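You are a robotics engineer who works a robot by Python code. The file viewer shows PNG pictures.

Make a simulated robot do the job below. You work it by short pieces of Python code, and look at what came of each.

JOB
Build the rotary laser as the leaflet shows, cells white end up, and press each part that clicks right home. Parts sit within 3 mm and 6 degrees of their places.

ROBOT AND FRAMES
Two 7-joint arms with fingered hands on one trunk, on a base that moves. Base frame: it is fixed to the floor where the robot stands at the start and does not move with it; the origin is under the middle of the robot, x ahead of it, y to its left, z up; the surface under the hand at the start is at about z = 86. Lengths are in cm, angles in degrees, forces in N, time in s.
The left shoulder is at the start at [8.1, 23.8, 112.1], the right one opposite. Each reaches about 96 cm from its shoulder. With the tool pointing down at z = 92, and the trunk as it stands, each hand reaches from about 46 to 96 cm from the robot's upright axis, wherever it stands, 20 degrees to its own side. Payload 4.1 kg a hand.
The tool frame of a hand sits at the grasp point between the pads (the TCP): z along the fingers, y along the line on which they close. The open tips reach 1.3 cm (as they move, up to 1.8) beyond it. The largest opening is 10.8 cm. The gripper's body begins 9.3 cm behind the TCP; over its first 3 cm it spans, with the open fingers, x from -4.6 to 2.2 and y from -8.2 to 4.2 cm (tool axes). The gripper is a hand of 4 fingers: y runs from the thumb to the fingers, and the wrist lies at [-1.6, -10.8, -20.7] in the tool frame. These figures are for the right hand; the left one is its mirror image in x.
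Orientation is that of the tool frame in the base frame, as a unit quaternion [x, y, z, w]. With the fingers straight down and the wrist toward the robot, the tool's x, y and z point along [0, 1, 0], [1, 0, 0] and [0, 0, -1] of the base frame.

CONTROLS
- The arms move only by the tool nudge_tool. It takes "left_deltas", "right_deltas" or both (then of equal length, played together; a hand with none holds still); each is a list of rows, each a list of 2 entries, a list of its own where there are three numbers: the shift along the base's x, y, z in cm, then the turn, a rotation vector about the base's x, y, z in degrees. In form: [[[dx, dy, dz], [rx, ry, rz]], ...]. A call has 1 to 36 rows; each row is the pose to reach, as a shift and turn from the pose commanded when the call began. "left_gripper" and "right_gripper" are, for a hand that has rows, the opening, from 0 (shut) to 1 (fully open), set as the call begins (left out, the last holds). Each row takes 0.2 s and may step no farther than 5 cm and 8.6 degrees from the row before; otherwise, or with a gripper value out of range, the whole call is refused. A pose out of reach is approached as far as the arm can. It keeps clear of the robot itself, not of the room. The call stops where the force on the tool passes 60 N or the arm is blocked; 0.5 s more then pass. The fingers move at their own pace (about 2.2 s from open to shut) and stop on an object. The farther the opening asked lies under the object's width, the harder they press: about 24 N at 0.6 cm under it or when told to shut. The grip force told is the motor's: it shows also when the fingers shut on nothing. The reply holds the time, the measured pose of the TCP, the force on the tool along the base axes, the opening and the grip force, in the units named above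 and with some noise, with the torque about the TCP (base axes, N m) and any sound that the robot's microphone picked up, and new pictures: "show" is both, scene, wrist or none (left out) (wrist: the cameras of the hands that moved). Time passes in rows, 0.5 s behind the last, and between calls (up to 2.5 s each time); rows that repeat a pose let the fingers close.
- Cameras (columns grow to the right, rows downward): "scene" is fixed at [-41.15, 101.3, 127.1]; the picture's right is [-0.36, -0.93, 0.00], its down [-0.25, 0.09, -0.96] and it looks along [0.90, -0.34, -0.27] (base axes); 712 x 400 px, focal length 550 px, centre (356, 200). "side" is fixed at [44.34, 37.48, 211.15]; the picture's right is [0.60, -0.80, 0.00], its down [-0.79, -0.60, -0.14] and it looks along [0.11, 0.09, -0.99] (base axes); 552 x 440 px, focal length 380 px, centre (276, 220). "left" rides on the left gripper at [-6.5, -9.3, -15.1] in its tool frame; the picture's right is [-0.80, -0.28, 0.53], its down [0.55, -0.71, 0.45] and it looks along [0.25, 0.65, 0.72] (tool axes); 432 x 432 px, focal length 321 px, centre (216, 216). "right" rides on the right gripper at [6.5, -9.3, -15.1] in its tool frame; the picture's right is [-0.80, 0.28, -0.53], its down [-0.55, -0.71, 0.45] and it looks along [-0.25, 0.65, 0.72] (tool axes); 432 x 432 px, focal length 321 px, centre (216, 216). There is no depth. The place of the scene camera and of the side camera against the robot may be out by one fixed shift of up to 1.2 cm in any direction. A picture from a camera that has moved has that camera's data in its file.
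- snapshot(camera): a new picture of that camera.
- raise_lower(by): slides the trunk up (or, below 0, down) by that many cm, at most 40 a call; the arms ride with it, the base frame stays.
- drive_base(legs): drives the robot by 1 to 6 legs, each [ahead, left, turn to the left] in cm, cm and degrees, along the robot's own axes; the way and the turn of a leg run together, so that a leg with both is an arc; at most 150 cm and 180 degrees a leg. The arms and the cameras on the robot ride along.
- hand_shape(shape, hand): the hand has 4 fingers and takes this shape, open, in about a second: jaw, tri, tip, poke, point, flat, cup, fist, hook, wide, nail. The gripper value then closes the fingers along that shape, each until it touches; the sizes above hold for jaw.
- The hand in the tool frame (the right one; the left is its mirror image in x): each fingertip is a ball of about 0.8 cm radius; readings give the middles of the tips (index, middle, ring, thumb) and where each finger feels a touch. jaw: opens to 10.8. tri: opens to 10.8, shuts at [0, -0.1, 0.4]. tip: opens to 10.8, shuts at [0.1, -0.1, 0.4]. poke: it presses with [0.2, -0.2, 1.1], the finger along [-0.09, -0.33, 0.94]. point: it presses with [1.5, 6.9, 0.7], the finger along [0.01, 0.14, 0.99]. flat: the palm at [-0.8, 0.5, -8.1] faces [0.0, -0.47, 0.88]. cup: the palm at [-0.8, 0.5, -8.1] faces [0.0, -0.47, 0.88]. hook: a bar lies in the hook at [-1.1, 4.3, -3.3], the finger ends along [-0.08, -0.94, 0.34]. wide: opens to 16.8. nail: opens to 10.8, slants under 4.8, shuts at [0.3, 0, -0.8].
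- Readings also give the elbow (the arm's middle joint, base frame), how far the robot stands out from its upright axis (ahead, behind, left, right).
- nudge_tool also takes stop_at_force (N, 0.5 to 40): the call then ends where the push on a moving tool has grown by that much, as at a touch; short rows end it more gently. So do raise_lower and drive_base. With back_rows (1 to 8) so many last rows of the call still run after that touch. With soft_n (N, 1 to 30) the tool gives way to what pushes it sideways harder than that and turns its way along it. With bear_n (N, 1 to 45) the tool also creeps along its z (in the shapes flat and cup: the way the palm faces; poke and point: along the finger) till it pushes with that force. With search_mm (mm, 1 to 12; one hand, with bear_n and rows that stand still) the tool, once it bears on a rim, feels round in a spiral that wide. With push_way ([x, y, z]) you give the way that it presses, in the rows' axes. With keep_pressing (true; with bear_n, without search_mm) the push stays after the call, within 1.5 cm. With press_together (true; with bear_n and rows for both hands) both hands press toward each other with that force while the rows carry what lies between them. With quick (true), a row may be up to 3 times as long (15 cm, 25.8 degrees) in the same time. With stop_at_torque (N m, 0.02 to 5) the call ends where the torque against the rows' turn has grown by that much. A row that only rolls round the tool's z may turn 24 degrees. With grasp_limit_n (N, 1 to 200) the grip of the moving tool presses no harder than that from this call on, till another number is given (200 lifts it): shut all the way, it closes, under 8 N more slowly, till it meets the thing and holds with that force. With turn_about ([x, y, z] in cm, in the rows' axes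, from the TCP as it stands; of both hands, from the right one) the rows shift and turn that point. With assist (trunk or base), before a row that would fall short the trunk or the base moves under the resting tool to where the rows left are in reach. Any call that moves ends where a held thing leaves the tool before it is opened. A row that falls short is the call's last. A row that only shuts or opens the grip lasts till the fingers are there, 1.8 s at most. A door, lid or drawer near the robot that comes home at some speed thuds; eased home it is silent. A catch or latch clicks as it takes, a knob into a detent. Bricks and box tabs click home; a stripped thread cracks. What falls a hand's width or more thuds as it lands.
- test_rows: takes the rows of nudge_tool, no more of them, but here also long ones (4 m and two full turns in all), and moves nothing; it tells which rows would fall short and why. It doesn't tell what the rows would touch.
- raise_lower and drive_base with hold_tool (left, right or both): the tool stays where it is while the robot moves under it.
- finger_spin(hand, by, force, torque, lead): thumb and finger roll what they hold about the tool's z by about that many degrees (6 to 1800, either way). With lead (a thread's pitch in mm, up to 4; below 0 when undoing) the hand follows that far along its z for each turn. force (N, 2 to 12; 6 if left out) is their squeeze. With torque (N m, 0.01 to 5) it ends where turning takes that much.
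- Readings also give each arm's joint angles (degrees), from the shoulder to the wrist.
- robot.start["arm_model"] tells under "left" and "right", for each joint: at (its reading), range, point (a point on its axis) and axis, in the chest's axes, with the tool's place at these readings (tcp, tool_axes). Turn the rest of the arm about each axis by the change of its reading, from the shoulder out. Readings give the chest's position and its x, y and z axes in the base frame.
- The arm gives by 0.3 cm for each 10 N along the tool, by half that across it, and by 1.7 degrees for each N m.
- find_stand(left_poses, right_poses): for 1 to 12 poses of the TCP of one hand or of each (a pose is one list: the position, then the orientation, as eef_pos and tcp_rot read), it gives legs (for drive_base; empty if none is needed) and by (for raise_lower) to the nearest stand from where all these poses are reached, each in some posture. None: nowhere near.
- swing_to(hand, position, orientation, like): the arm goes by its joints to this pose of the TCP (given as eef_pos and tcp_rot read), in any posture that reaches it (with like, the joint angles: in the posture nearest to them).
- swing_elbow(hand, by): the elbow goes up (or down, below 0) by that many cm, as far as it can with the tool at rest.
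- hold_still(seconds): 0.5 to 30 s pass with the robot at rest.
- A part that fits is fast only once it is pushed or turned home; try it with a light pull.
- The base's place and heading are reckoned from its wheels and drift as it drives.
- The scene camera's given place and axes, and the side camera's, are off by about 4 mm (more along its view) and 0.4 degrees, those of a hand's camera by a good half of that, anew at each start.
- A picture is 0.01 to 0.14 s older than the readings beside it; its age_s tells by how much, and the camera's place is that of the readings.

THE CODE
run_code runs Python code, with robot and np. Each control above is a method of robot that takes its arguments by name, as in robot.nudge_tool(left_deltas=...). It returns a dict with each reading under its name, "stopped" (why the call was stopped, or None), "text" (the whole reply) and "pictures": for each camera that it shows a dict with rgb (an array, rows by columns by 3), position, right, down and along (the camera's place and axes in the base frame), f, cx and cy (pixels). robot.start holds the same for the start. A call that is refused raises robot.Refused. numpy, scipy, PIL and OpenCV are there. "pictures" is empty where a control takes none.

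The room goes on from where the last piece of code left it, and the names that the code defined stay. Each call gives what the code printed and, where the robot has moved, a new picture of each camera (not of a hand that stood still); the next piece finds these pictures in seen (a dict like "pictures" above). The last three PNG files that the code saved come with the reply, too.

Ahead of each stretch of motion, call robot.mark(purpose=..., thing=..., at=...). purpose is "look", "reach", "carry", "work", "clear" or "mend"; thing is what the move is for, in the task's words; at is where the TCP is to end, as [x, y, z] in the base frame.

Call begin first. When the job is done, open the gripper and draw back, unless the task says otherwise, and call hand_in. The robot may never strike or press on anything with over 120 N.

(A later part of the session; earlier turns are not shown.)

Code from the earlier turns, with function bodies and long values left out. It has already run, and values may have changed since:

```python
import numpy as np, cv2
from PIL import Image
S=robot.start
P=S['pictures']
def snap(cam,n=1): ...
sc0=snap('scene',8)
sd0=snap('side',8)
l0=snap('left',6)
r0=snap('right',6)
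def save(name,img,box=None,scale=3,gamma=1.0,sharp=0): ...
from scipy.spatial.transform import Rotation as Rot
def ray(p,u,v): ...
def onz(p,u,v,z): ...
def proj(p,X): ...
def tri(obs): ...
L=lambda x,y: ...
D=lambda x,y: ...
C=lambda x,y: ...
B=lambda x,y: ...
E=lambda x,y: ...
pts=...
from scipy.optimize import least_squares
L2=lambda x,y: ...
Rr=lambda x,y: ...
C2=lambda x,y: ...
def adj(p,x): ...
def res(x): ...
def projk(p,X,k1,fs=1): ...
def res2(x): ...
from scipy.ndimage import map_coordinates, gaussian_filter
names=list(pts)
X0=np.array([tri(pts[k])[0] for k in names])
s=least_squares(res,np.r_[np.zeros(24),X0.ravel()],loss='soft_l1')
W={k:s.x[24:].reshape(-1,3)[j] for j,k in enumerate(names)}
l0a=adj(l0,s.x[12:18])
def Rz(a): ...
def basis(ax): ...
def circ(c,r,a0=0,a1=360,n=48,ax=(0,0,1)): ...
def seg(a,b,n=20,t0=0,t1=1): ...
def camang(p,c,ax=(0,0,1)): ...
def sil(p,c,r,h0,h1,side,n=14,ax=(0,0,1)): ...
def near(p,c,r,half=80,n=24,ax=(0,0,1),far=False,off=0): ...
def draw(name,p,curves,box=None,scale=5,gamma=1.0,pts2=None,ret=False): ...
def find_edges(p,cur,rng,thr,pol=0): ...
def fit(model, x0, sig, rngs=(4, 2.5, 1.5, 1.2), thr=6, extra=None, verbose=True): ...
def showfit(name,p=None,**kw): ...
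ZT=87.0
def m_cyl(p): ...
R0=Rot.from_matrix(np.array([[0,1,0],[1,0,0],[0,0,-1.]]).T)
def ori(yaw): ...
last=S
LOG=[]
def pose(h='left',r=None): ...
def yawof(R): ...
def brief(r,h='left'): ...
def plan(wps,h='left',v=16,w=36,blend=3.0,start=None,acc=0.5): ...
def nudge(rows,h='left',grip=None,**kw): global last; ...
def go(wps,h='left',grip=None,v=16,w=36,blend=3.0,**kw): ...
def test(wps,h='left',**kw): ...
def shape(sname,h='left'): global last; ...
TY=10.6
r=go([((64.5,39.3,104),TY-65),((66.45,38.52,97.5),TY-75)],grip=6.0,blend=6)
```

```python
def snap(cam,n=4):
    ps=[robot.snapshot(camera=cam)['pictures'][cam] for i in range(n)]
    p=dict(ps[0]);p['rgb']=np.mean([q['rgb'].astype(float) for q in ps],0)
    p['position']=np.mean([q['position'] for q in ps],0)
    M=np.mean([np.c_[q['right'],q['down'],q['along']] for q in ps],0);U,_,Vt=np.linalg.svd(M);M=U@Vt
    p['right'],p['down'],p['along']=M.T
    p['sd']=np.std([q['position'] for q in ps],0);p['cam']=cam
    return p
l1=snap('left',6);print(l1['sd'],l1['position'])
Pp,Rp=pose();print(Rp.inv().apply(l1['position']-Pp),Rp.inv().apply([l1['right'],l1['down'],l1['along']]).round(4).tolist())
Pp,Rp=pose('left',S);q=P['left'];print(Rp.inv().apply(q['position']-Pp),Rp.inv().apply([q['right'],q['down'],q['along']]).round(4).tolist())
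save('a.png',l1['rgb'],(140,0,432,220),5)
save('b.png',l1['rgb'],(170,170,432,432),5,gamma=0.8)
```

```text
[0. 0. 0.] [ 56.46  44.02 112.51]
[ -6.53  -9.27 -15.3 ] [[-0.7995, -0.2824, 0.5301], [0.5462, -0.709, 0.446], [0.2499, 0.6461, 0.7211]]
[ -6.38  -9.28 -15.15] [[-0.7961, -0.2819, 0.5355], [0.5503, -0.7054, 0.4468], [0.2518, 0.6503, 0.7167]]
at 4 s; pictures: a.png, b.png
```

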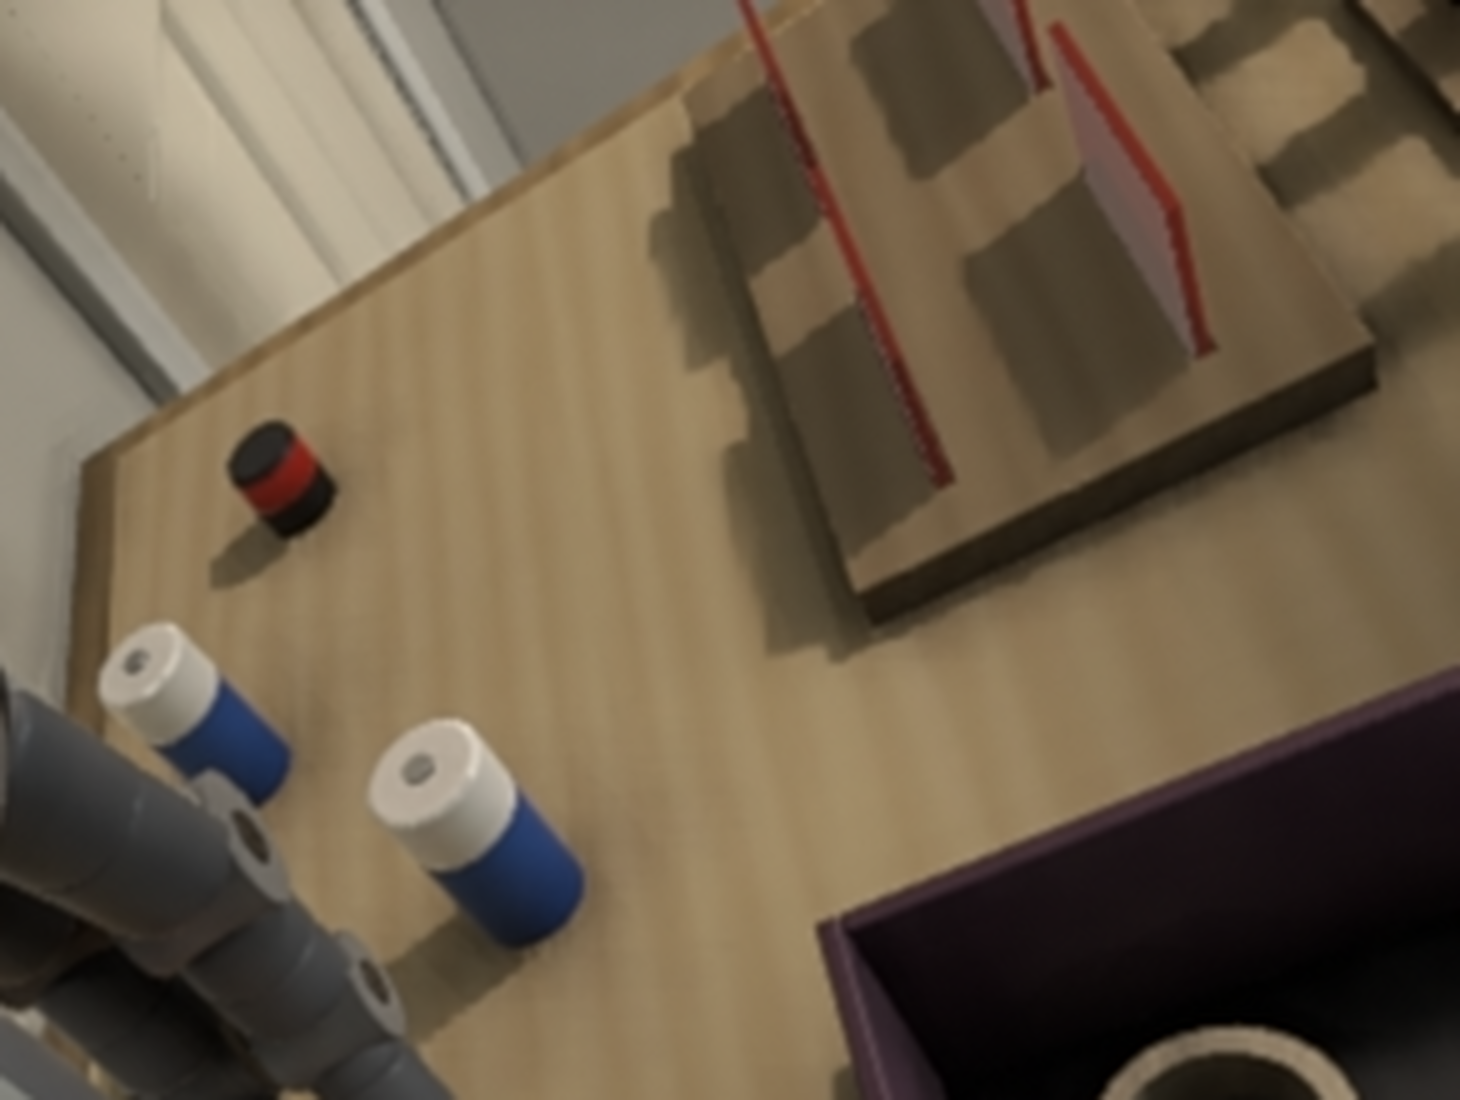

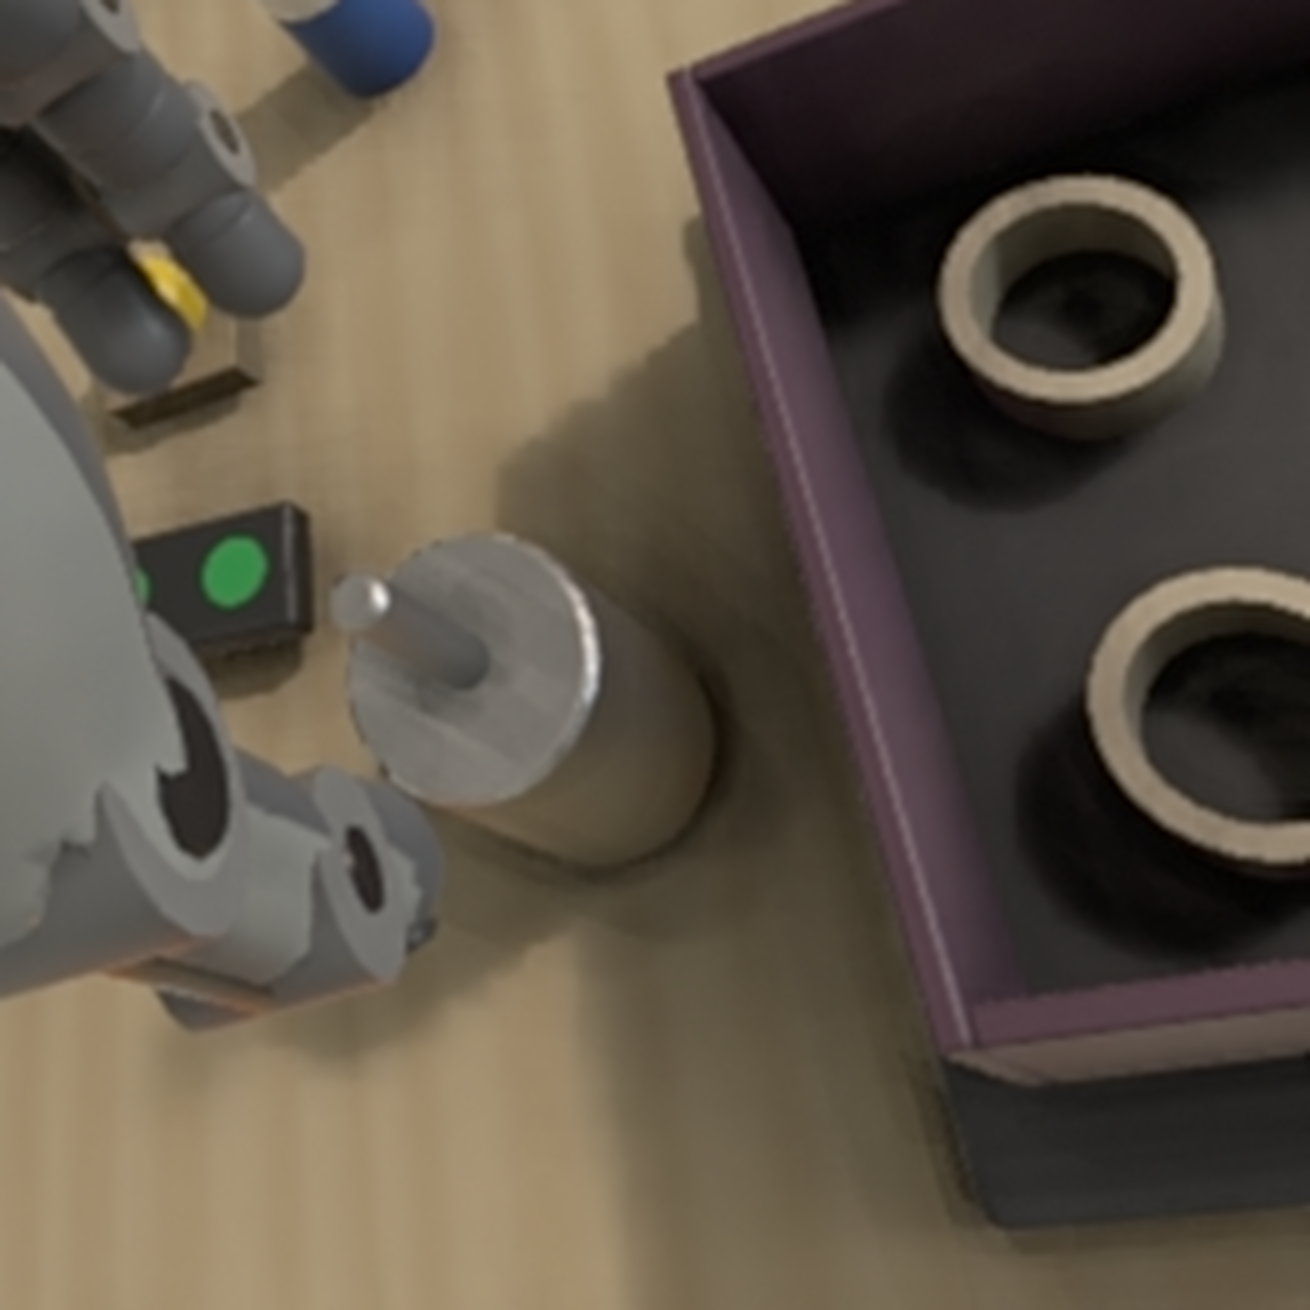

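```python
r=robot.snapshot(camera='left');print(r.keys())
def still(t=0.5,h='left'):
    global last
    last=robot.hold_still(seconds=t);brief(last,h);return last
for i in range(2):
    still()
    q=robot.snapshot(camera='left')['pictures']['left']
    Pp,Rp=pose();print(q['position'],Rp.inv().apply(q['position']-Pp),Rp.inv().apply([q['right'],q['down'],q['along']]).round(4).tolist())
print(seen['left']['position'])
```

```text
dict_keys(['stopped', 'text', 'taken', 'pictures'])
t=4.6 stop=None pos=[66.36 38.51 97.55] yaw=-64.57 z_axis=[-0.09 -0.14] F=[0.6, -0.2, -0.4] T=[0.02, -0.01, -0.04] gap=5.92 grip=0.0
   | left_mean force: [0.25, -0.18, -0.18]
[ 56.37  44.3  112.62] [ -6.57  -9.5  -15.07] [[-0.7959, -0.2846, 0.5343], [0.5512, -0.7058, 0.4451], [0.2504, 0.6488, 0.7186]]
t=5.1 stop=None pos=[66.37 38.51 97.55] yaw=-64.57 z_axis=[-0.09 -0.14] F=[-0.7, 0.8, -0.5] T=[0.0, 0.03, -0.02] gap=5.92 grip=0.1
   | left_mean force: [0.22, 0.25, -0.01]
[ 56.38  44.3  112.63] [ -6.57  -9.5  -15.08] [[-0.7958, -0.2846, 0.5345], [0.5512, -0.7059, 0.4449], [0.2506, 0.6487, 0.7186]]
[ 56.46  44.02 112.51]
at 5 s; pictures: scene, side
```

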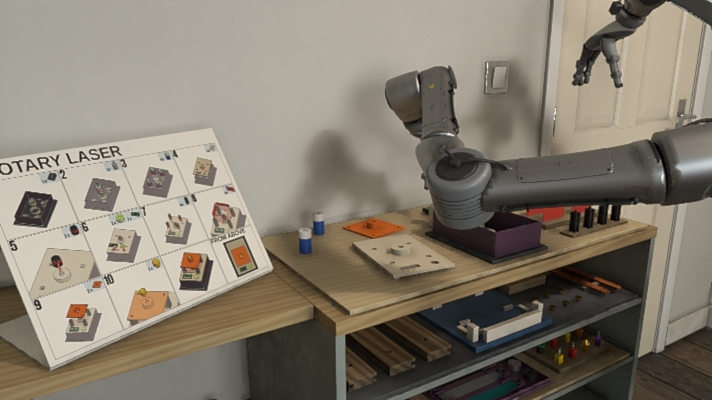

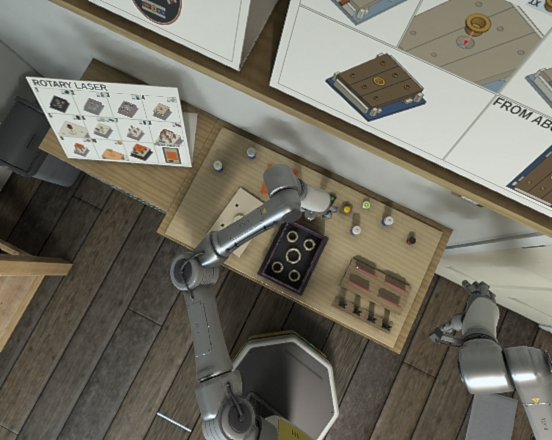

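```python
l2=snap('left',6)
def track(pa,pb,uvs,hw=14):
    ga=cv2.cvtColor(np.clip(pa['rgb'],0,255).astype(np.uint8),cv2.COLOR_RGB2GRAY);gb=cv2.cvtColor(np.clip(pb['rgb'],0,255).astype(np.uint8),cv2.COLOR_RGB2GRAY)
    q,st,er=cv2.calcOpticalFlowPyrLK(ga,gb,np.float32(uvs).reshape(-1,1,2),None,winSize=(2*hw+1,)*2,maxLevel=2)
    return q.reshape(-1,2)-np.array(uvs)
Xs=np.array([W[k] for k in('head','cellC','cellD','FR','FL','ringFR','mtip')])
uv=proj(l1,Xs);print(np.c_[uv,track(l1,l2,uv),proj(l2,Xs)-uv])
print(track(l1,l2,[(219,220),(195,237),(240,345)],7))
print(last['text'])
```

```text
[[189.96  92.67  -1.43   1.59  -1.6    2.47]
 [220.82 156.94  -0.76   0.84  -1.45   1.31]
 [165.42 135.16  -0.97   1.31  -1.16   2.02]
 [298.76 190.43  -0.82  -0.08  -2.17   0.08]
 [350.83 379.92   0.55  -1.66  -1.74  -3.62]
 [378.46 230.02  -1.04  -0.81  -3.02  -0.98]
 [238.21 291.29   0.26  -0.17  -0.8   -1.21]]
[[ 0.18 -0.2 ]
 [ 0.4   0.51]
 [ 0.01  0.02]]
t: 5.1
left_eef_pos: [66.37, 38.51, 97.55]
left_tcp_rot: [0.975, 0.22, -0.001, 0.001]
left_force: [-0.7, 0.8, -0.5]
left_mean force: [0.22, 0.25, -0.01]
left_torque: [0.0, 0.03, -0.02]
left_finger_gap: 5.92
left_grip_force: 0.1
left_shape: tri
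left_fingertips: [[-0.87, 3.72, 0.45], [0.97, 3.82, 0.42], [2.69, -0.74, -5.95], [0.45, -3.75, 0.25]]
left_joint angles: [49.3, 63.7, -19.2, 90.4, 98.1, -87.6, -33.6]
left_elbow: [30.88, 54.11, 105.51]
right_eef_pos: [64.06, -2.5, 119.0]
right_tcp_rot: [0.707, 0.707, -0.002, 0.0]
right_force: [-0.4, 0.2, 0.4]
right_mean force: [-0.26, -0.19, 0.0]
right_torque: [0.01, 0.02, -0.04]
right_finger_gap: 10.78
right_grip_force: 0.1
right_shape: jaw
right_fingertips: [[0.9, 6.03, 0.38], [-0.98, 6.22, 0.42], [-2.72, 6.24, -0.01], [-0.68, -6.07, 0.23]]
right_joint angles: [102.6, 42.6, -53.9, 82.2, -108.0, 99.1, -122.5]
right_elbow: [43.35, -33.88, 127.66]
trunk travel left (down, up): [-62.5, 31.5]
robot x, y, heading: [-0.08, -0.04, -0.0]
stands out: [72.3, 28.9, 62.3, 41.6]
chest position: [0.38, 0.17, 111.82]
chest axes: [[1.0, 0.0, -0.0046], [0.0, 1.0, -0.0014], [0.0046, 0.0014, 1.0]]
at 5 s; pictures: none, as the robot has not moved
```

```python
def prep(p):
    if '_g' not in p: p['_g']=gaussian_filter(np.asarray(p['rgb'],float),(0.5,0.5,0))
    return p
def polymask(p,polys):
    m=np.zeros(p['rgb'].shape[:2],np.uint8)
    for q in polys: cv2.fillPoly(m,[np.int32(q)],1)
    p['mask']=m>0;return p
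def padj(p,x,t): return adj(prep(p),np.array([x[t+k] for k in('x','y','z','a','b','c')]))
def pkeys(t,sp=0.2,sr=0.25): return {**{t+k:sp for k in'xyz'},**{t+k:sr for k in'abc'}}
def pzero(t): return {t+k:0. for k in'xyzabc'}
def HP(x,u,v,z): return Rz(x['hyaw'])@[u,v,0]+[x['hx'],x['hy'],z]
def wallvis(p,x,X):
    # points inside the housing that are not hidden by its walls
    Q=(X-[x['hx'],x['hy'],0])@Rz(x['hyaw']);c=(p['position']-[x['hx'],x['hy'],0])@Rz(x['hyaw'])
    t=(x['zw']-Q[:,2])/(c[2]-Q[:,2]);I=Q+t[:,None]*(c-Q)
    return (np.abs(I[:,0])<x['a']-x['t']-0.15)&(np.abs(I[:,1])<x['b']-x['t']-0.15)
RING={'FL':(1,1),'FR':(1,-1),'NL':(-1,1),'NR':(-1,-1)}
def ringc(x,k,z=None):
    if k=='C': return HP(x,x['cu'],0,x['zc'] if z is None else z)
    return HP(x,RING[k][0]*x['ru'],RING[k][1]*x['rv'],x['zr'] if z is None else z)
def m_house(p,x,rings=('C','FL','FR','NL','NR'),walls='FLNR'):
    out=[];a,b,t,z=x['a'],x['b'],x['t'],x['zw']
    for o in(0,t):
        cs={'F':((a-o,-b+o),(a-o,b-o)),'L':((a-o,b-o),(-a+o,b-o)),'N':((-a+o,b-o),(-a+o,-b+o)),'R':((-a+o,-b+o),(a-o,-b+o))}
        for k in walls: out.append((p,seg(HP(x,*cs[k][0],z),HP(x,*cs[k][1],z),30,0.04,0.96)))
    for k in rings:
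        c=ringc(x,k);ri,ro=(x['Ri'],x['Ro']) if k=='C' else (x['ri'],x['ro'])
        out+=[(p,circ(c,ri)),(p,circ(c,ro))]
    return out
H=dict(hx=52.65,hy=34.95,hyaw=10.7,a=9.4,b=6.5,t=0.4,zw=92.65,ru=5.45,rv=2.95,cu=0.,zr=89.3,zc=89.0,ri=1.35,ro=1.8,Ri=1.97,Ro=2.42)
polymask(l0,[[(0,130),(140,115),(222,195),(205,300),(272,390),(265,425),(230,425),(0,380)]])
polymask(l2,[[(0,130),(140,115),(234,220),(205,290),(262,340),(245,378),(130,380),(0,380)]])
def mdl(x):
    pa=padj(l0,x,'A');pb=padj(l2,x,'B');out=m_house(pa,x,('C','FL','FR','NL'),'FLR')+m_house(pb,x,('FL','FR'),'FLR')
    for p in(pa,pb):
        for k in('C','D'):
            c=np.array([x[k+'cx'],x[k+'cy'],x['zt']])
            out+=[(p,near(p,c+[0,0,x['ch']],x['cr'],far=True)),(p,sil(p,c,x['cr'],0.3,x['ch']-0.3,1)),(p,sil(p,c,x['cr'],0.3,x['ch']-0.3,-1)),(p,near(p,c,x['cr']))]
        c=np.array([x['mx'],x['my'],x['zt']])
        out+=[(p,near(p,c+[0,0,x['mh']],x['mr'],far=True)),(p,sil(p,c,x['mr'],0.3,x['mh']-0.3,1)),(p,sil(p,c,x['mr'],0.3,x['mh']-0.3,-1)),(p,near(p,c,x['mr']))]
    return out
x0={**H,**pzero('A'),**pzero('B'),'zt':87.,'Ccx':71.27,'Ccy':23.7,'Dcx':79.95,'Dcy':17.25,'ch':4.75,'cr':1.27,'mx':66.45,'my':38.52,'mh':4.9,'mr':1.87}
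x0.update(zip(['A'+k for k in'xyzabc'],s.x[12:18]))
p=padj(l2,x0,'B');draw('a.png',p,[m[1] for m in mdl(x0) if m[0]['rgb'] is l2['rgb']],(140,100,432,432),3.5)
p=padj(l0,x0,'A');draw('b.png',p,[m[1] for m in mdl(x0) if m[0]['rgb'] is l0['rgb']],(270,50,432,432),3.5)
```

```text
a.png box (140, 100, 432, 432) scale 3.5
b.png box (270, 50, 432, 432) scale 3.5
at 5 s; pictures: a.png, b.png
```

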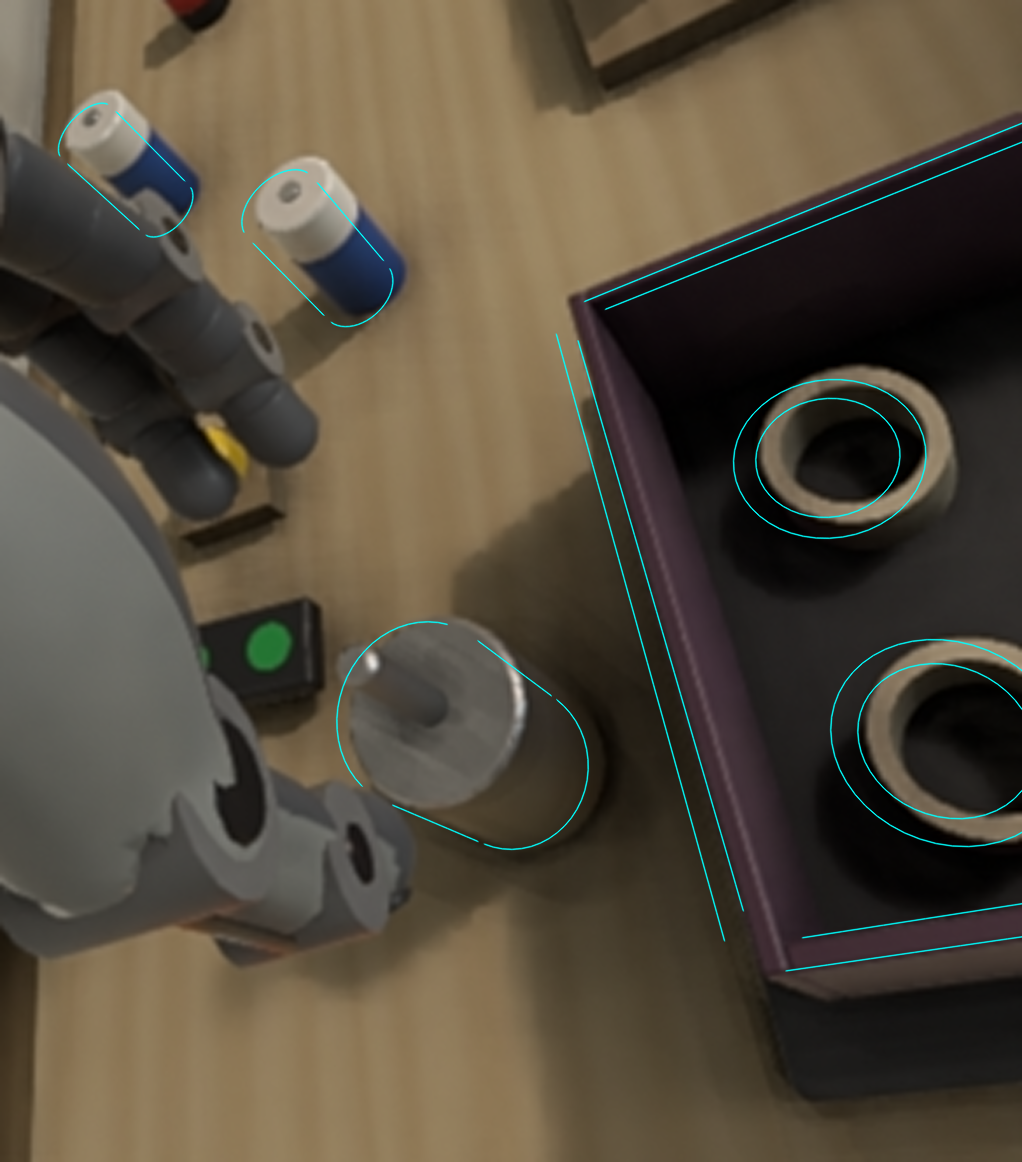

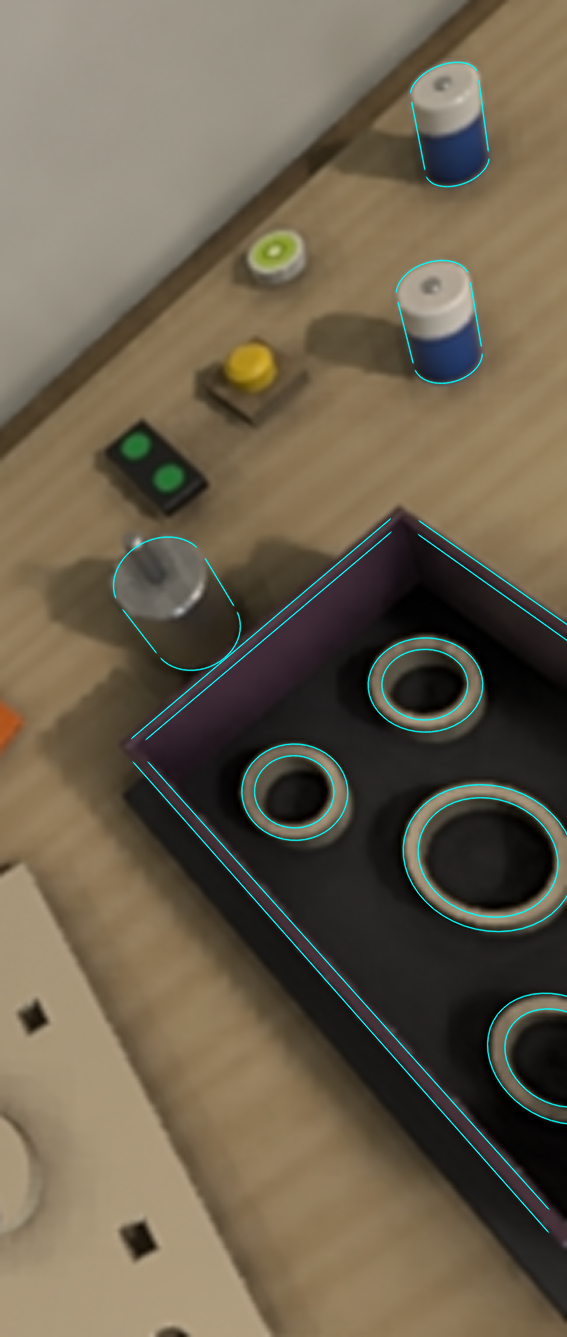

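```python
A1=lambda x,y:(l1,140+x/5,y/5)
B1=lambda x,y:(l1,170+x/5,170+y/5)
add={'head':A1(265,455),'cellD':A1(136,661),'cellC':A1(418,768),'FR':B1(668,77),'FL':B1(948,1055),'ringFR':B1(1078,290),'mtip':B1(360,602),'k2':B1(234,572),'boardFR':A1(116,457)}
for k,o in add.items():
    pts[k].append(o)
    d=track(l1,l2,[(o[1],o[2])],8)[0]; pts[k].append((l2,o[1]+d[0],o[2]+d[1]))
def mount(p,m):
    q=dict(p);Cm=np.c_[p['right'],p['down'],p['along']]
    q['position']=p['position']+Cm@m[:3];Cn=Cm@Rot.from_rotvec(np.radians(m[3:6])).as_matrix()
    q['right'],q['down'],q['along']=Cn.T;return q
def bundle(cams,pts,verbose=True):
    names=list(pts);nc=len(cams)
    X0=np.array([tri(pts[k])[0] for k in names])
    ix={id(c):i for i,c in enumerate(cams)}
    def getc(x):
        cs=[]
        for i,c in enumerate(cams):
            c2=mount(c,x[:6]) if i>=3 else c
            cs.append(adj(c2,x[6+6*i:12+6*i]))
        return cs
    def res(x):
        cs=getc(x);X=x[6+6*nc:].reshape(-1,3);r=[]
        for j,k in enumerate(names):
            for p,u,v in pts[k]: r+=list((proj(cs[ix[id(p)]],X[j])-[u,v])/0.35)
        r+=list(x[:3]/0.22)+list(x[3:6]/0.22)
        for i in range(nc):
            sp,sr=(0.9,.4) if i<2 else ((0.28,.3) if i==2 else (0.12,0.15))
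            r+=list(x[6+6*i:9+6*i]/sp)+list(x[9+6*i:12+6*i]/sr)
        for g in(('cellA','cellB','cellC','cellD'),('FR','FL','NR','NL'),('roof1','roof2','roof3','roof4'),('deckh1','deckh2','deckh3','deckh4'),('boardNL','boardNR','boardFR')):
            zs=np.array([X[names.index(k),2] for k in g]);r+=list((zs-zs.mean())/0.04)
        return np.array(r)
    so=least_squares(res,np.r_[np.zeros(6+6*nc),X0.ravel()],loss='soft_l1')
    Wn={k:so.x[6+6*nc:].reshape(-1,3)[j] for j,k in enumerate(names)}
    if verbose:
        print(so.x[:6+6*nc].reshape(-1,6),np.sqrt(np.mean(so.fun**2)))
        for k in names: print(k,Wn[k],end='; ')
    return so.x,getc(so.x),Wn
xb,cs,W=bundle([sc0,sd0,r0,l0,l1,l2],pts)
```

```text
[[-0.09  0.26  0.35 -0.09  0.03 -0.1 ]
 [-0.38 -1.03  0.08  0.44 -0.21 -0.25]
 [ 0.21 -0.41  0.09 -0.55  0.17 -0.21]
 [-0.34  0.13  0.55  0.06  0.02  0.06]
 [-0.03  0.   -0.04 -0.08  0.1  -0.03]
 [-0.02  0.06  0.02 -0.07 -0.05  0.01]
 [ 0.12 -0.07 -0.03  0.03 -0.01  0.07]] 0.6830740677109326
cellC [70.97 23.95 91.98]; cellD [79.59 17.53 91.96]; vial [80.3  25.96 88.57]; knob [74.89 30.26 89.48]; k1 [75.09 36.23 88.68]; k2 [72.5  35.91 88.7 ]; mtip [66.23 38.72 95.22]; roofhole [69.41 53.63 88.95]; FR [62.91 30.5  92.89]; FL [60.45 43.11 92.87]; NR [44.54 26.92 92.88]; NL [41.98 39.86 92.91]; ringFR [58.36 33.22 89.49]; head [79.39  7.53 89.18]; p1 [49.14 14.2  92.6 ]; p2 [50.11  9.31 92.57]; p3 [50.97  4.46 92.67]; p4 [51.87 -0.37 92.66]; cellA [61.12 72.11 91.96]; cellB [71.13 66.18 91.97]; deckh1 [54.55 59.72 88.25]; deckh2 [46.56 59.42 88.25]; boardNL [33.1  72.8  87.03]; boardNR [48.37 -7.41 87.01]; roof1 [74.68 51.4  87.54]; roof2 [67.26 48.42 87.54]; roof3 [64.24 55.82 87.55]; roof4 [71.6  58.8  87.55]; deckh3 [54.92 51.78 88.24]; deckh4 [46.93 51.45 88.25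]; ringFL [57.18 39.07 89.65]; ringC [52.34 35.06 89.48]; ringNL [46.44 37.19 90.37]; boardFR [88.32  0.47 87.03]; paneFR_r [64.6   0.26 91.43]; paneFR_l [63.25  7.14 91.43]; paneNR_r [59.72 -0.71 91.42];
at 5 s; pictures: none, as the robot has not moved
```

```python
MNT=xb[:6].copy();camadj={'scene':xb[6:12],'side':xb[12:18]}
sc0a,sd0a,r0a=cs[:3]
l0m=mount(prep(l0),MNT);l2m=mount(prep(l2),MNT)
def mdl(x):
    pa=padj(l0m,x,'A');pb=padj(l2m,x,'B');out=m_house(pa,x,('C','FL','FR','NL'),'FLR')+m_house(pb,x,('FL','FR'),'FLR')
    for p in(pa,pb):
        for k in('C','D'):
            c=np.array([x[k+'cx'],x[k+'cy'],x['zt']])
            out+=[(p,near(p,c+[0,0,x['ch']],x['cr'],far=True)),(p,sil(p,c,x['cr'],0.3,x['ch']-0.3,1)),(p,sil(p,c,x['cr'],0.3,x['ch']-0.3,-1)),(p,near(p,c,x['cr']))]
        c=np.array([x['mx'],x['my'],x['zt']])
        out+=[(p,near(p,c+[0,0,x['mh']],x['mr'],far=True)),(p,sil(p,c,x['mr'],0.3,x['mh']-0.3,1)),(p,sil(p,c,x['mr'],0.3,x['mh']-0.3,-1)),(p,near(p,c,x['mr']))]
    return out
H.update(hx=52.37,hy=35.1,zw=92.88,zr=89.5,zc=89.2,b=6.5)
x0={**H,**pzero('A'),**pzero('B'),'zt':87.03,'Ccx':70.97,'Ccy':23.95,'Dcx':79.6,'Dcy':17.53,'ch':4.85,'cr':1.27,'mx':66.23,'my':38.72,'mh':4.9,'mr':1.87}
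x0.update(zip(['A'+k for k in'xyzabc'],xb[24:30]));x0.update(zip(['B'+k for k in'xyzabc'],xb[36:42]))
sig={k:0.3 for k in x0};sig.update(pkeys('A',0.1,0.12));sig.update(pkeys('B',0.1,0.12));sig['hyaw']=1;sig['cu']=0.01;sig['a']=0.1
x=fit(mdl,x0,sig,rngs=(3,2,1.5,1.2),thr=5)
showfit('a.png',l2m,box=(140,100,432,432),scale=3.5);showfit('b.png',l0m,box=(270,50,432,432),scale=3.5)
```

```text
hx=52.428(0.071) hy=35.043(0.071) hyaw=10.796(0.088) a=9.395(0.030) b=6.475(0.021) t=0.343(0.006) zw=92.893(0.099) ru=5.483(0.018) rv=2.985(0.010) cu=0.001(0.009) zr=89.456(0.108) zc=89.459(0.112) ri=1.308(0.005) ro=1.717(0.006) Ri=1.895(0.009) Ro=2.323(0.011) Ax=0.004(0.077) Ay=-0.018(0.073) Az=-0.056(0.083) Aa=-0.149(0.075) Ab=0.174(0.081) Ac=-0.029(0.084) Bx=0.054(0.069) By=-0.004(0.070) Bz=-0.041(0.068) Ba=-0.057(0.082) Bb=-0.029(0.072) Bc=0.068(0.085) zt=87.004(0.121) Ccx=70.990(0.096) Ccy=23.837(0.091) Dcx=79.719(0.121) Dcy=17.355(0.109) ch=4.774(0.025) cr=1.222(0.008) mx=66.329(0.084) my=38.652(0.072) mh=4.860(0.044) mr=1.870(0.010)
n 1101 med|r| 0.13
a.png box (140, 100, 432, 432) scale 3.5
b.png box (270, 50, 432, 432) scale 3.5
at 5 s; pictures: a.png, b.png
```

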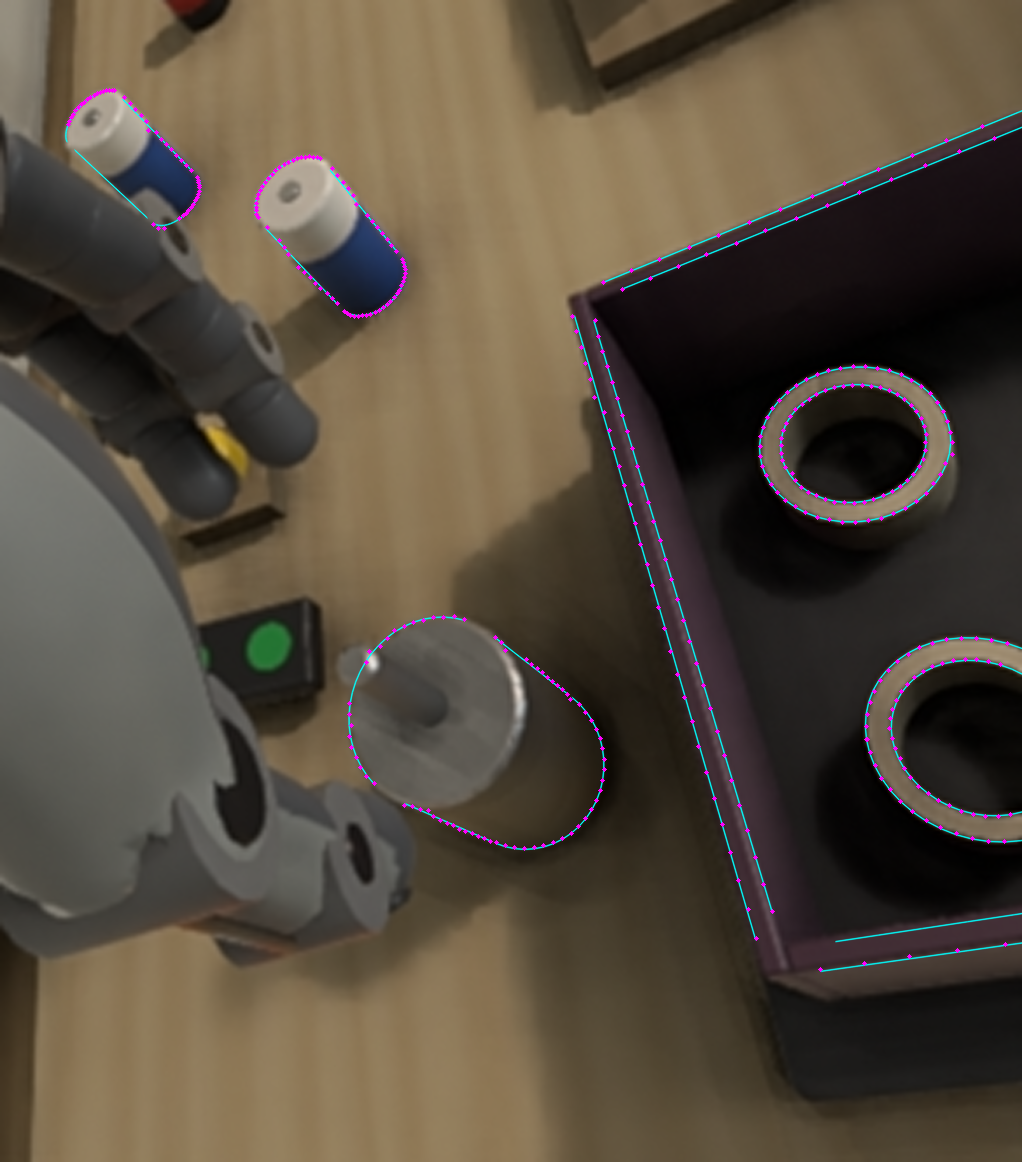

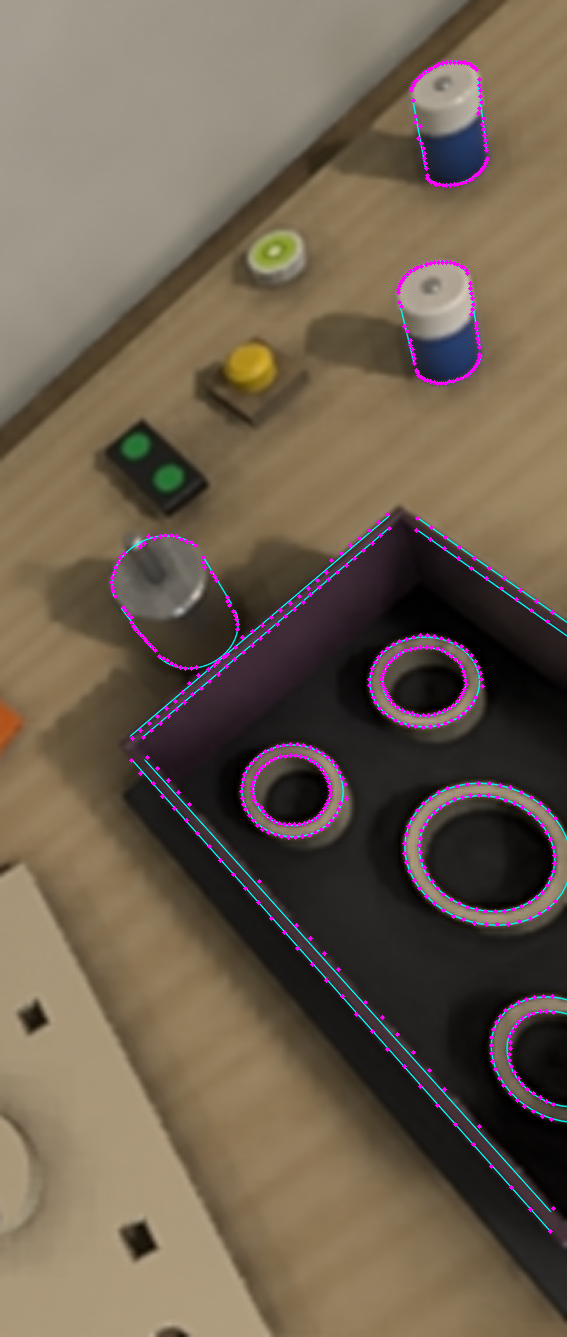

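```python
for k in H: H[k]=x[k]
H['cu']=0;XF=dict(x)
Mn=np.array([[-0.7962,-0.2832,0.5345],[0.5508,-0.7059,0.4455],[0.2510,0.6490,0.7182]]).T
U_,_,V_=np.linalg.svd(Mn);Mn=U_@V_
CT=mount(dict(position=np.array([-6.5,-9.3,-15.1]),right=Mn[:,0],down=Mn[:,1],along=Mn[:,2],f=321.1,cx=216.,cy=216.),MNT)
def cmat(p): return np.c_[p['right'],p['down'],p['along']]
def tcp_from_cam(p):
    R=cmat(p)@cmat(CT).T;return p['position']-R@CT['position'],Rot.from_matrix(R)
def cam_from_tcp(pic,Pp,Rp):
    q=dict(prep(pic));q['position']=Pp+Rp.apply(CT['position']);q['right'],q['down'],q['along']=(Rp.as_matrix()@cmat(CT)).T;return q
def toolpic(pic):
    q=dict(prep(pic));q.update({k:CT[k] for k in('position','right','down','along')});return q
def pstr(Pp,Rp): return f"{Pp} yaw={yawof(Rp):.2f} zax={np.round(Rp.apply([0,0,1])[:2]*57.3,2)}"
print(pstr(*tcp_from_cam(padj(l2m,x,'B'))),'|',pstr(*tcp_from_cam(padj(l0m,x,'A'))))
cur={'left':(np.array([66.42,38.5,97.52]),ori(-64.45))}
def go(wps,h='left',grip=None,v=16,w=36,blend=3.0,tail=0,acc=0.5,**kw):
    rows=plan(wps,h,v,w,blend,start=cur[h],acc=acc);rows+=[rows[-1]]*tail
    r=nudge(rows,h,grip,**kw)
    if r['stopped']: cur[h]=pose(h)
    else: cur[h]=(cur[h][0]+rows[-1][0],Rot.from_rotvec(np.radians(rows[-1][1]))*cur[h][1])
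    return r
Z=[[0.,0,0],[0.,0,0]]
def grip(g,h='left',n=1,**kw):
    r=nudge([Z]*n,h,g,**kw);print(r[h+'_fingertips'],[ (k,r[k]) for k in r if 'touch' in k]);return r
def tcp_for(c,yaw,off=(0.05,0.08)):
    return np.asarray(c,float)-ori(yaw).apply([off[0],off[1],0])
T=tcp_for((66.33,38.65,91.1),-64.45);print(T)
go([(T,-64.45)],v=10)
grip(0)
```

```text
[66.28 38.65 97.49] yaw=-64.55 zax=[-0.07 -0.15] | [ 50.53  44.82 116.5 ] yaw=0.01 zax=[-0.22 -0.29]
[66.25 38.7  91.1 ]
t=6.7 stop=None pos=[66.2  38.84 90.99] yaw=-64.57 z_axis=[-0.09 -0.14] F=[-0.5, -0.2, -0.4] T=[0.0, 0.01, -0.04] gap=5.92 grip=0.1
   | left joints allow a turn about the tool's z of: [140.0, -190.0]
t=8.9 stop=None pos=[66.06 38.52 90.98] yaw=-64.57 z_axis=[-0.09 -0.14] F=[-0.2, 0.1, -1.3] T=[0.01, 0.01, 0.0] gap=2.97 grip=17.0
   | left_mean force: [0.11, -0.1, -0.11]
   | left_touch: [[-0.79, 1.76, 0.34], [0.78, 1.81, 0.39], -, [0.16, -1.97, 0.26]]
   | left joints allow a turn about the tool's z of: [140.0, -190.0]
[[-0.89, 2.11, 0.38], [0.94, 2.21, 0.45], [2.72, -0.58, -6.91], [0.27, -2.48, 0.3]] [('left_touch', [[-0.79, 1.76, 0.34], [0.78, 1.81, 0.39], None, [0.16, -1.97, 0.26]])]
at 9 s; pictures: scene, left, side
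```

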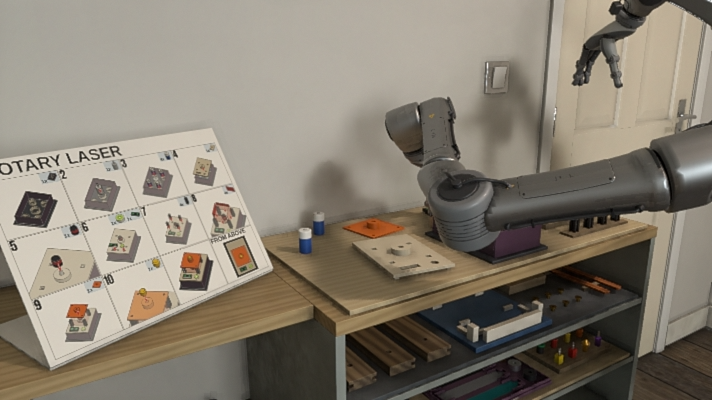

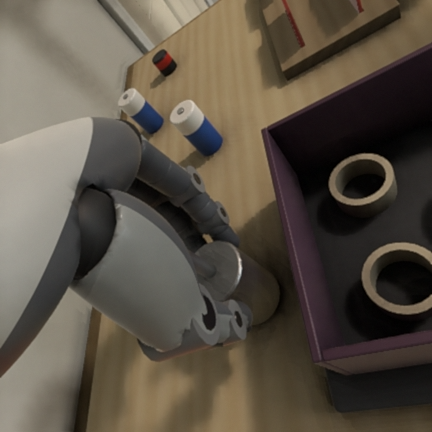

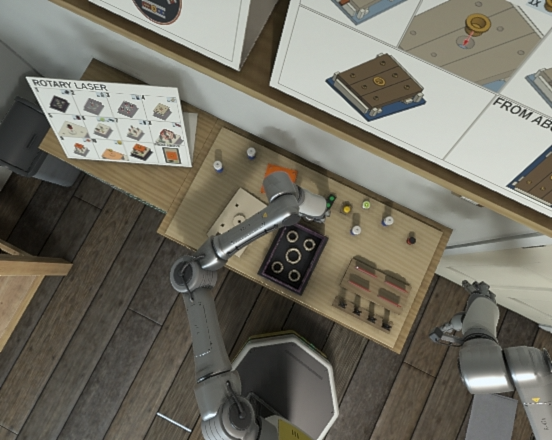

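```python
HANDMASK=[(0,130),(140,115),(205,175),(243,240),(215,262),(252,315),(245,345),(150,365),(0,380)]
def locate(pic,model,h='left',sp=0.25,sr=0.25,rngs=(6,4,2,1.3),thr=5,mask=None,verbose=True,more=None,x1=None,sig1=None):
    prep(pic)
    if mask is not None: polymask(pic,mask)
    p0=cam_from_tcp(pic,*cur[h])
    def m(x): return model(padj(p0,x,'K'),x)
    x=fit(m,{**H,**pzero('K'),**(x1 or {})},{**pkeys('K',sp,sr),**(sig1 or {})},rngs=rngs,thr=thr,verbose=verbose)
    p=padj(p0,x,'K');print('vision TCP',pstr(*tcp_from_cam(p)),' | cur',pstr(*cur[h]))
    return p,x
l3=snap('left',5)
p3,x=locate(l3,lambda p,x:m_house(p,x,('FL','FR'),'FLR'),mask=[HANDMASK])
showfit('a.png',box=(170,100,432,400),scale=3.8,gamma=0.8)
def axis(x): 
    a=np.array([np.tan(np.radians(x['tx'])),np.tan(np.radians(x['ty'])),1]);return a/np.linalg.norm(a)
pt=toolpic(l3);pt.pop('mask',None)
c=np.array([0,-0.04,4.1])
draw('b.png',pt,[circ(c,1.87),circ(c-[0,0,4.86],1.87),sil(pt,c,1.87,0,-4.86,1),sil(pt,c,1.87,0,-4.86,-1)],gamma=0.7)
```

```text
Kx=-0.268(0.030) Ky=0.110(0.031) Kz=-0.142(0.034) Ka=-0.474(0.129) Kb=-0.168(0.096) Kc=-0.219(0.047)
n 263 med|r| 0.22
vision TCP [66.   38.65 91.03] yaw=-64.67 zax=[ 0.17 -0.47]  | cur [66.25 38.7  91.1 ] yaw=-64.45 zax=[0. 0.]
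a.png box (170, 100, 432, 400) scale 3.8
b.png box (172, 226, 296, 341) scale 8.871
at 9 s; pictures: a.png, b.png
```

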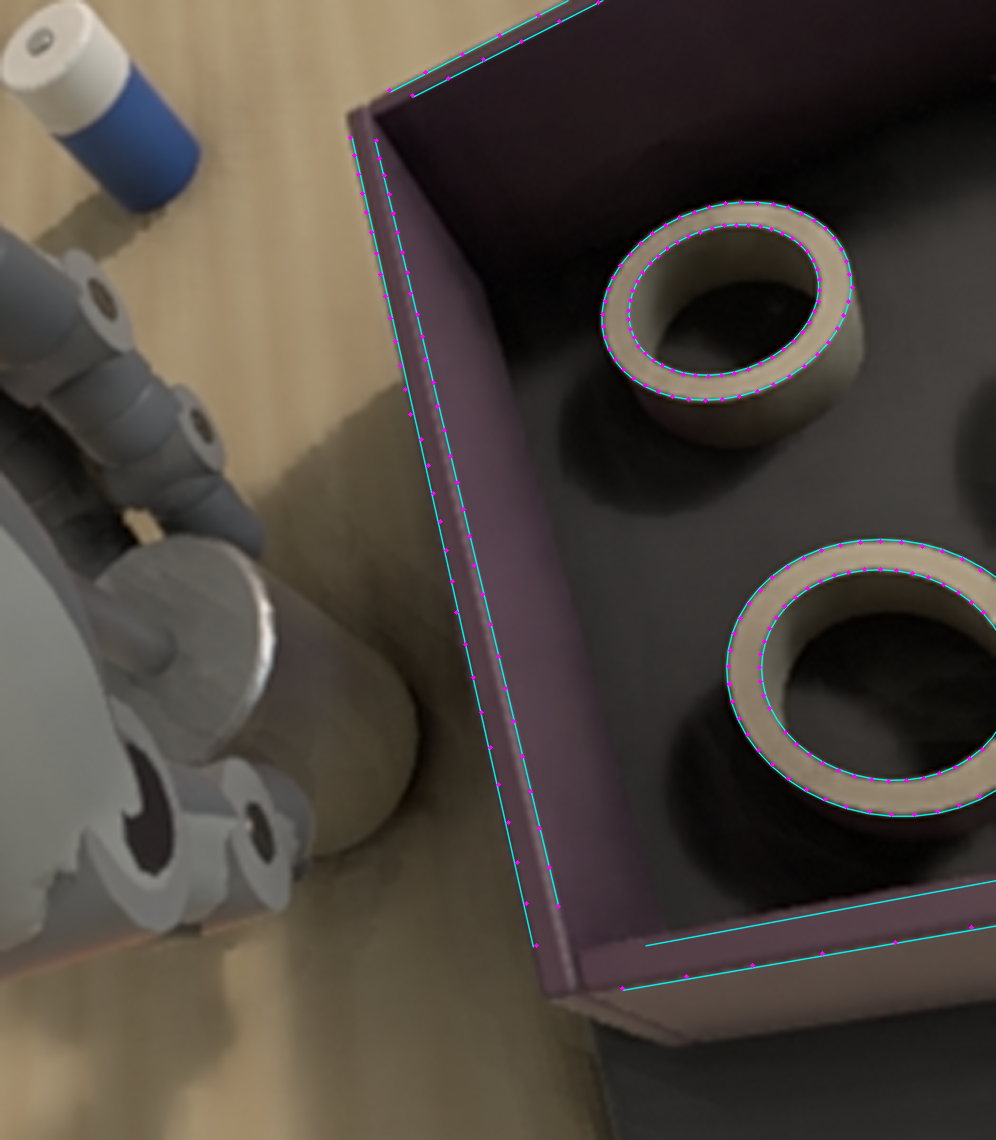

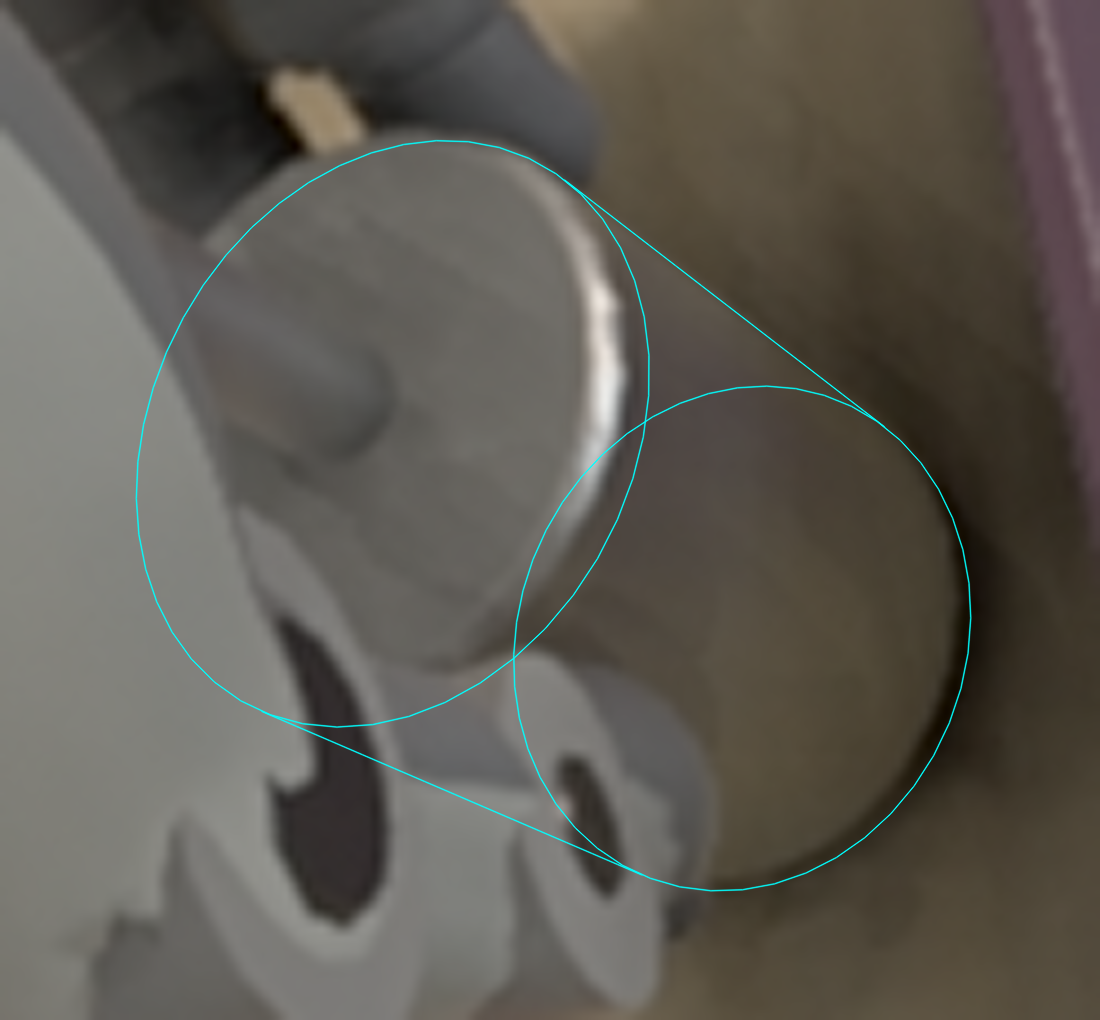

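```python
cur['left']=(np.array([66.12,38.68,91.05]),ori(-64.55))
T=tcp_for(ringc(H,'C',91.85),-64.55,(0.1,0.0));print(T)
robot.mark(purpose="carry",thing="motor",at=list(map(float,T)))
last=robot.raise_lower(by=10);brief(last);print(last['chest position'],last['left_elbow'])
cur['left']=(cur['left'][0]+[0,0,10],cur['left'][1])
r=go([((T[0],T[1],100.0),None),((T[0],T[1],94.6),None)],blend=3,v=14,tail=2)
print(r['left_elbow'],r['left_joint angles'],r['left_touch'])
```

```text
[52.34 35.   91.85]
t=10.8 stop=None pos=[ 66.26  38.67 100.99] yaw=-64.57 z_axis=[-0.2  -0.16] F=[0.6, 0.3, -1.5] T=[0.01, 0.03, 0.03] gap=2.83 grip=23.7
   | left_touch: [[-0.75, 1.69, 0.39], [0.79, 1.76, 0.35], -, [0.12, -1.85, 0.28]]
[0.59, 0.12, 121.71] [29.69, 54.29, 112.75]
t=13.7 stop=None pos=[52.39 34.79 94.63] yaw=-64.57 z_axis=[-0.09 -0.14] F=[-0.6, -0.2, -1.9] T=[0.02, -0.02, -0.02] gap=2.83 grip=24.3
   | left_mean force: [0.2, -0.04, -1.89]
   | left_touch: [[-0.87, 1.77, 0.3], [0.81, 1.64, 0.48], -, [0.07, -1.88, 0.33]]
   | left joints allow a turn about the tool's z of: [170.0, -160.0]
[17.72, 59.02, 110.24] [17.5, 70.2, -12.4, 121.6, 92.0, -69.8, -25.4] [[-0.87, 1.77, 0.3], [0.81, 1.64, 0.48], None, [0.07, -1.88, 0.33]]
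at 14 s; pictures: scene, right, left, side
```

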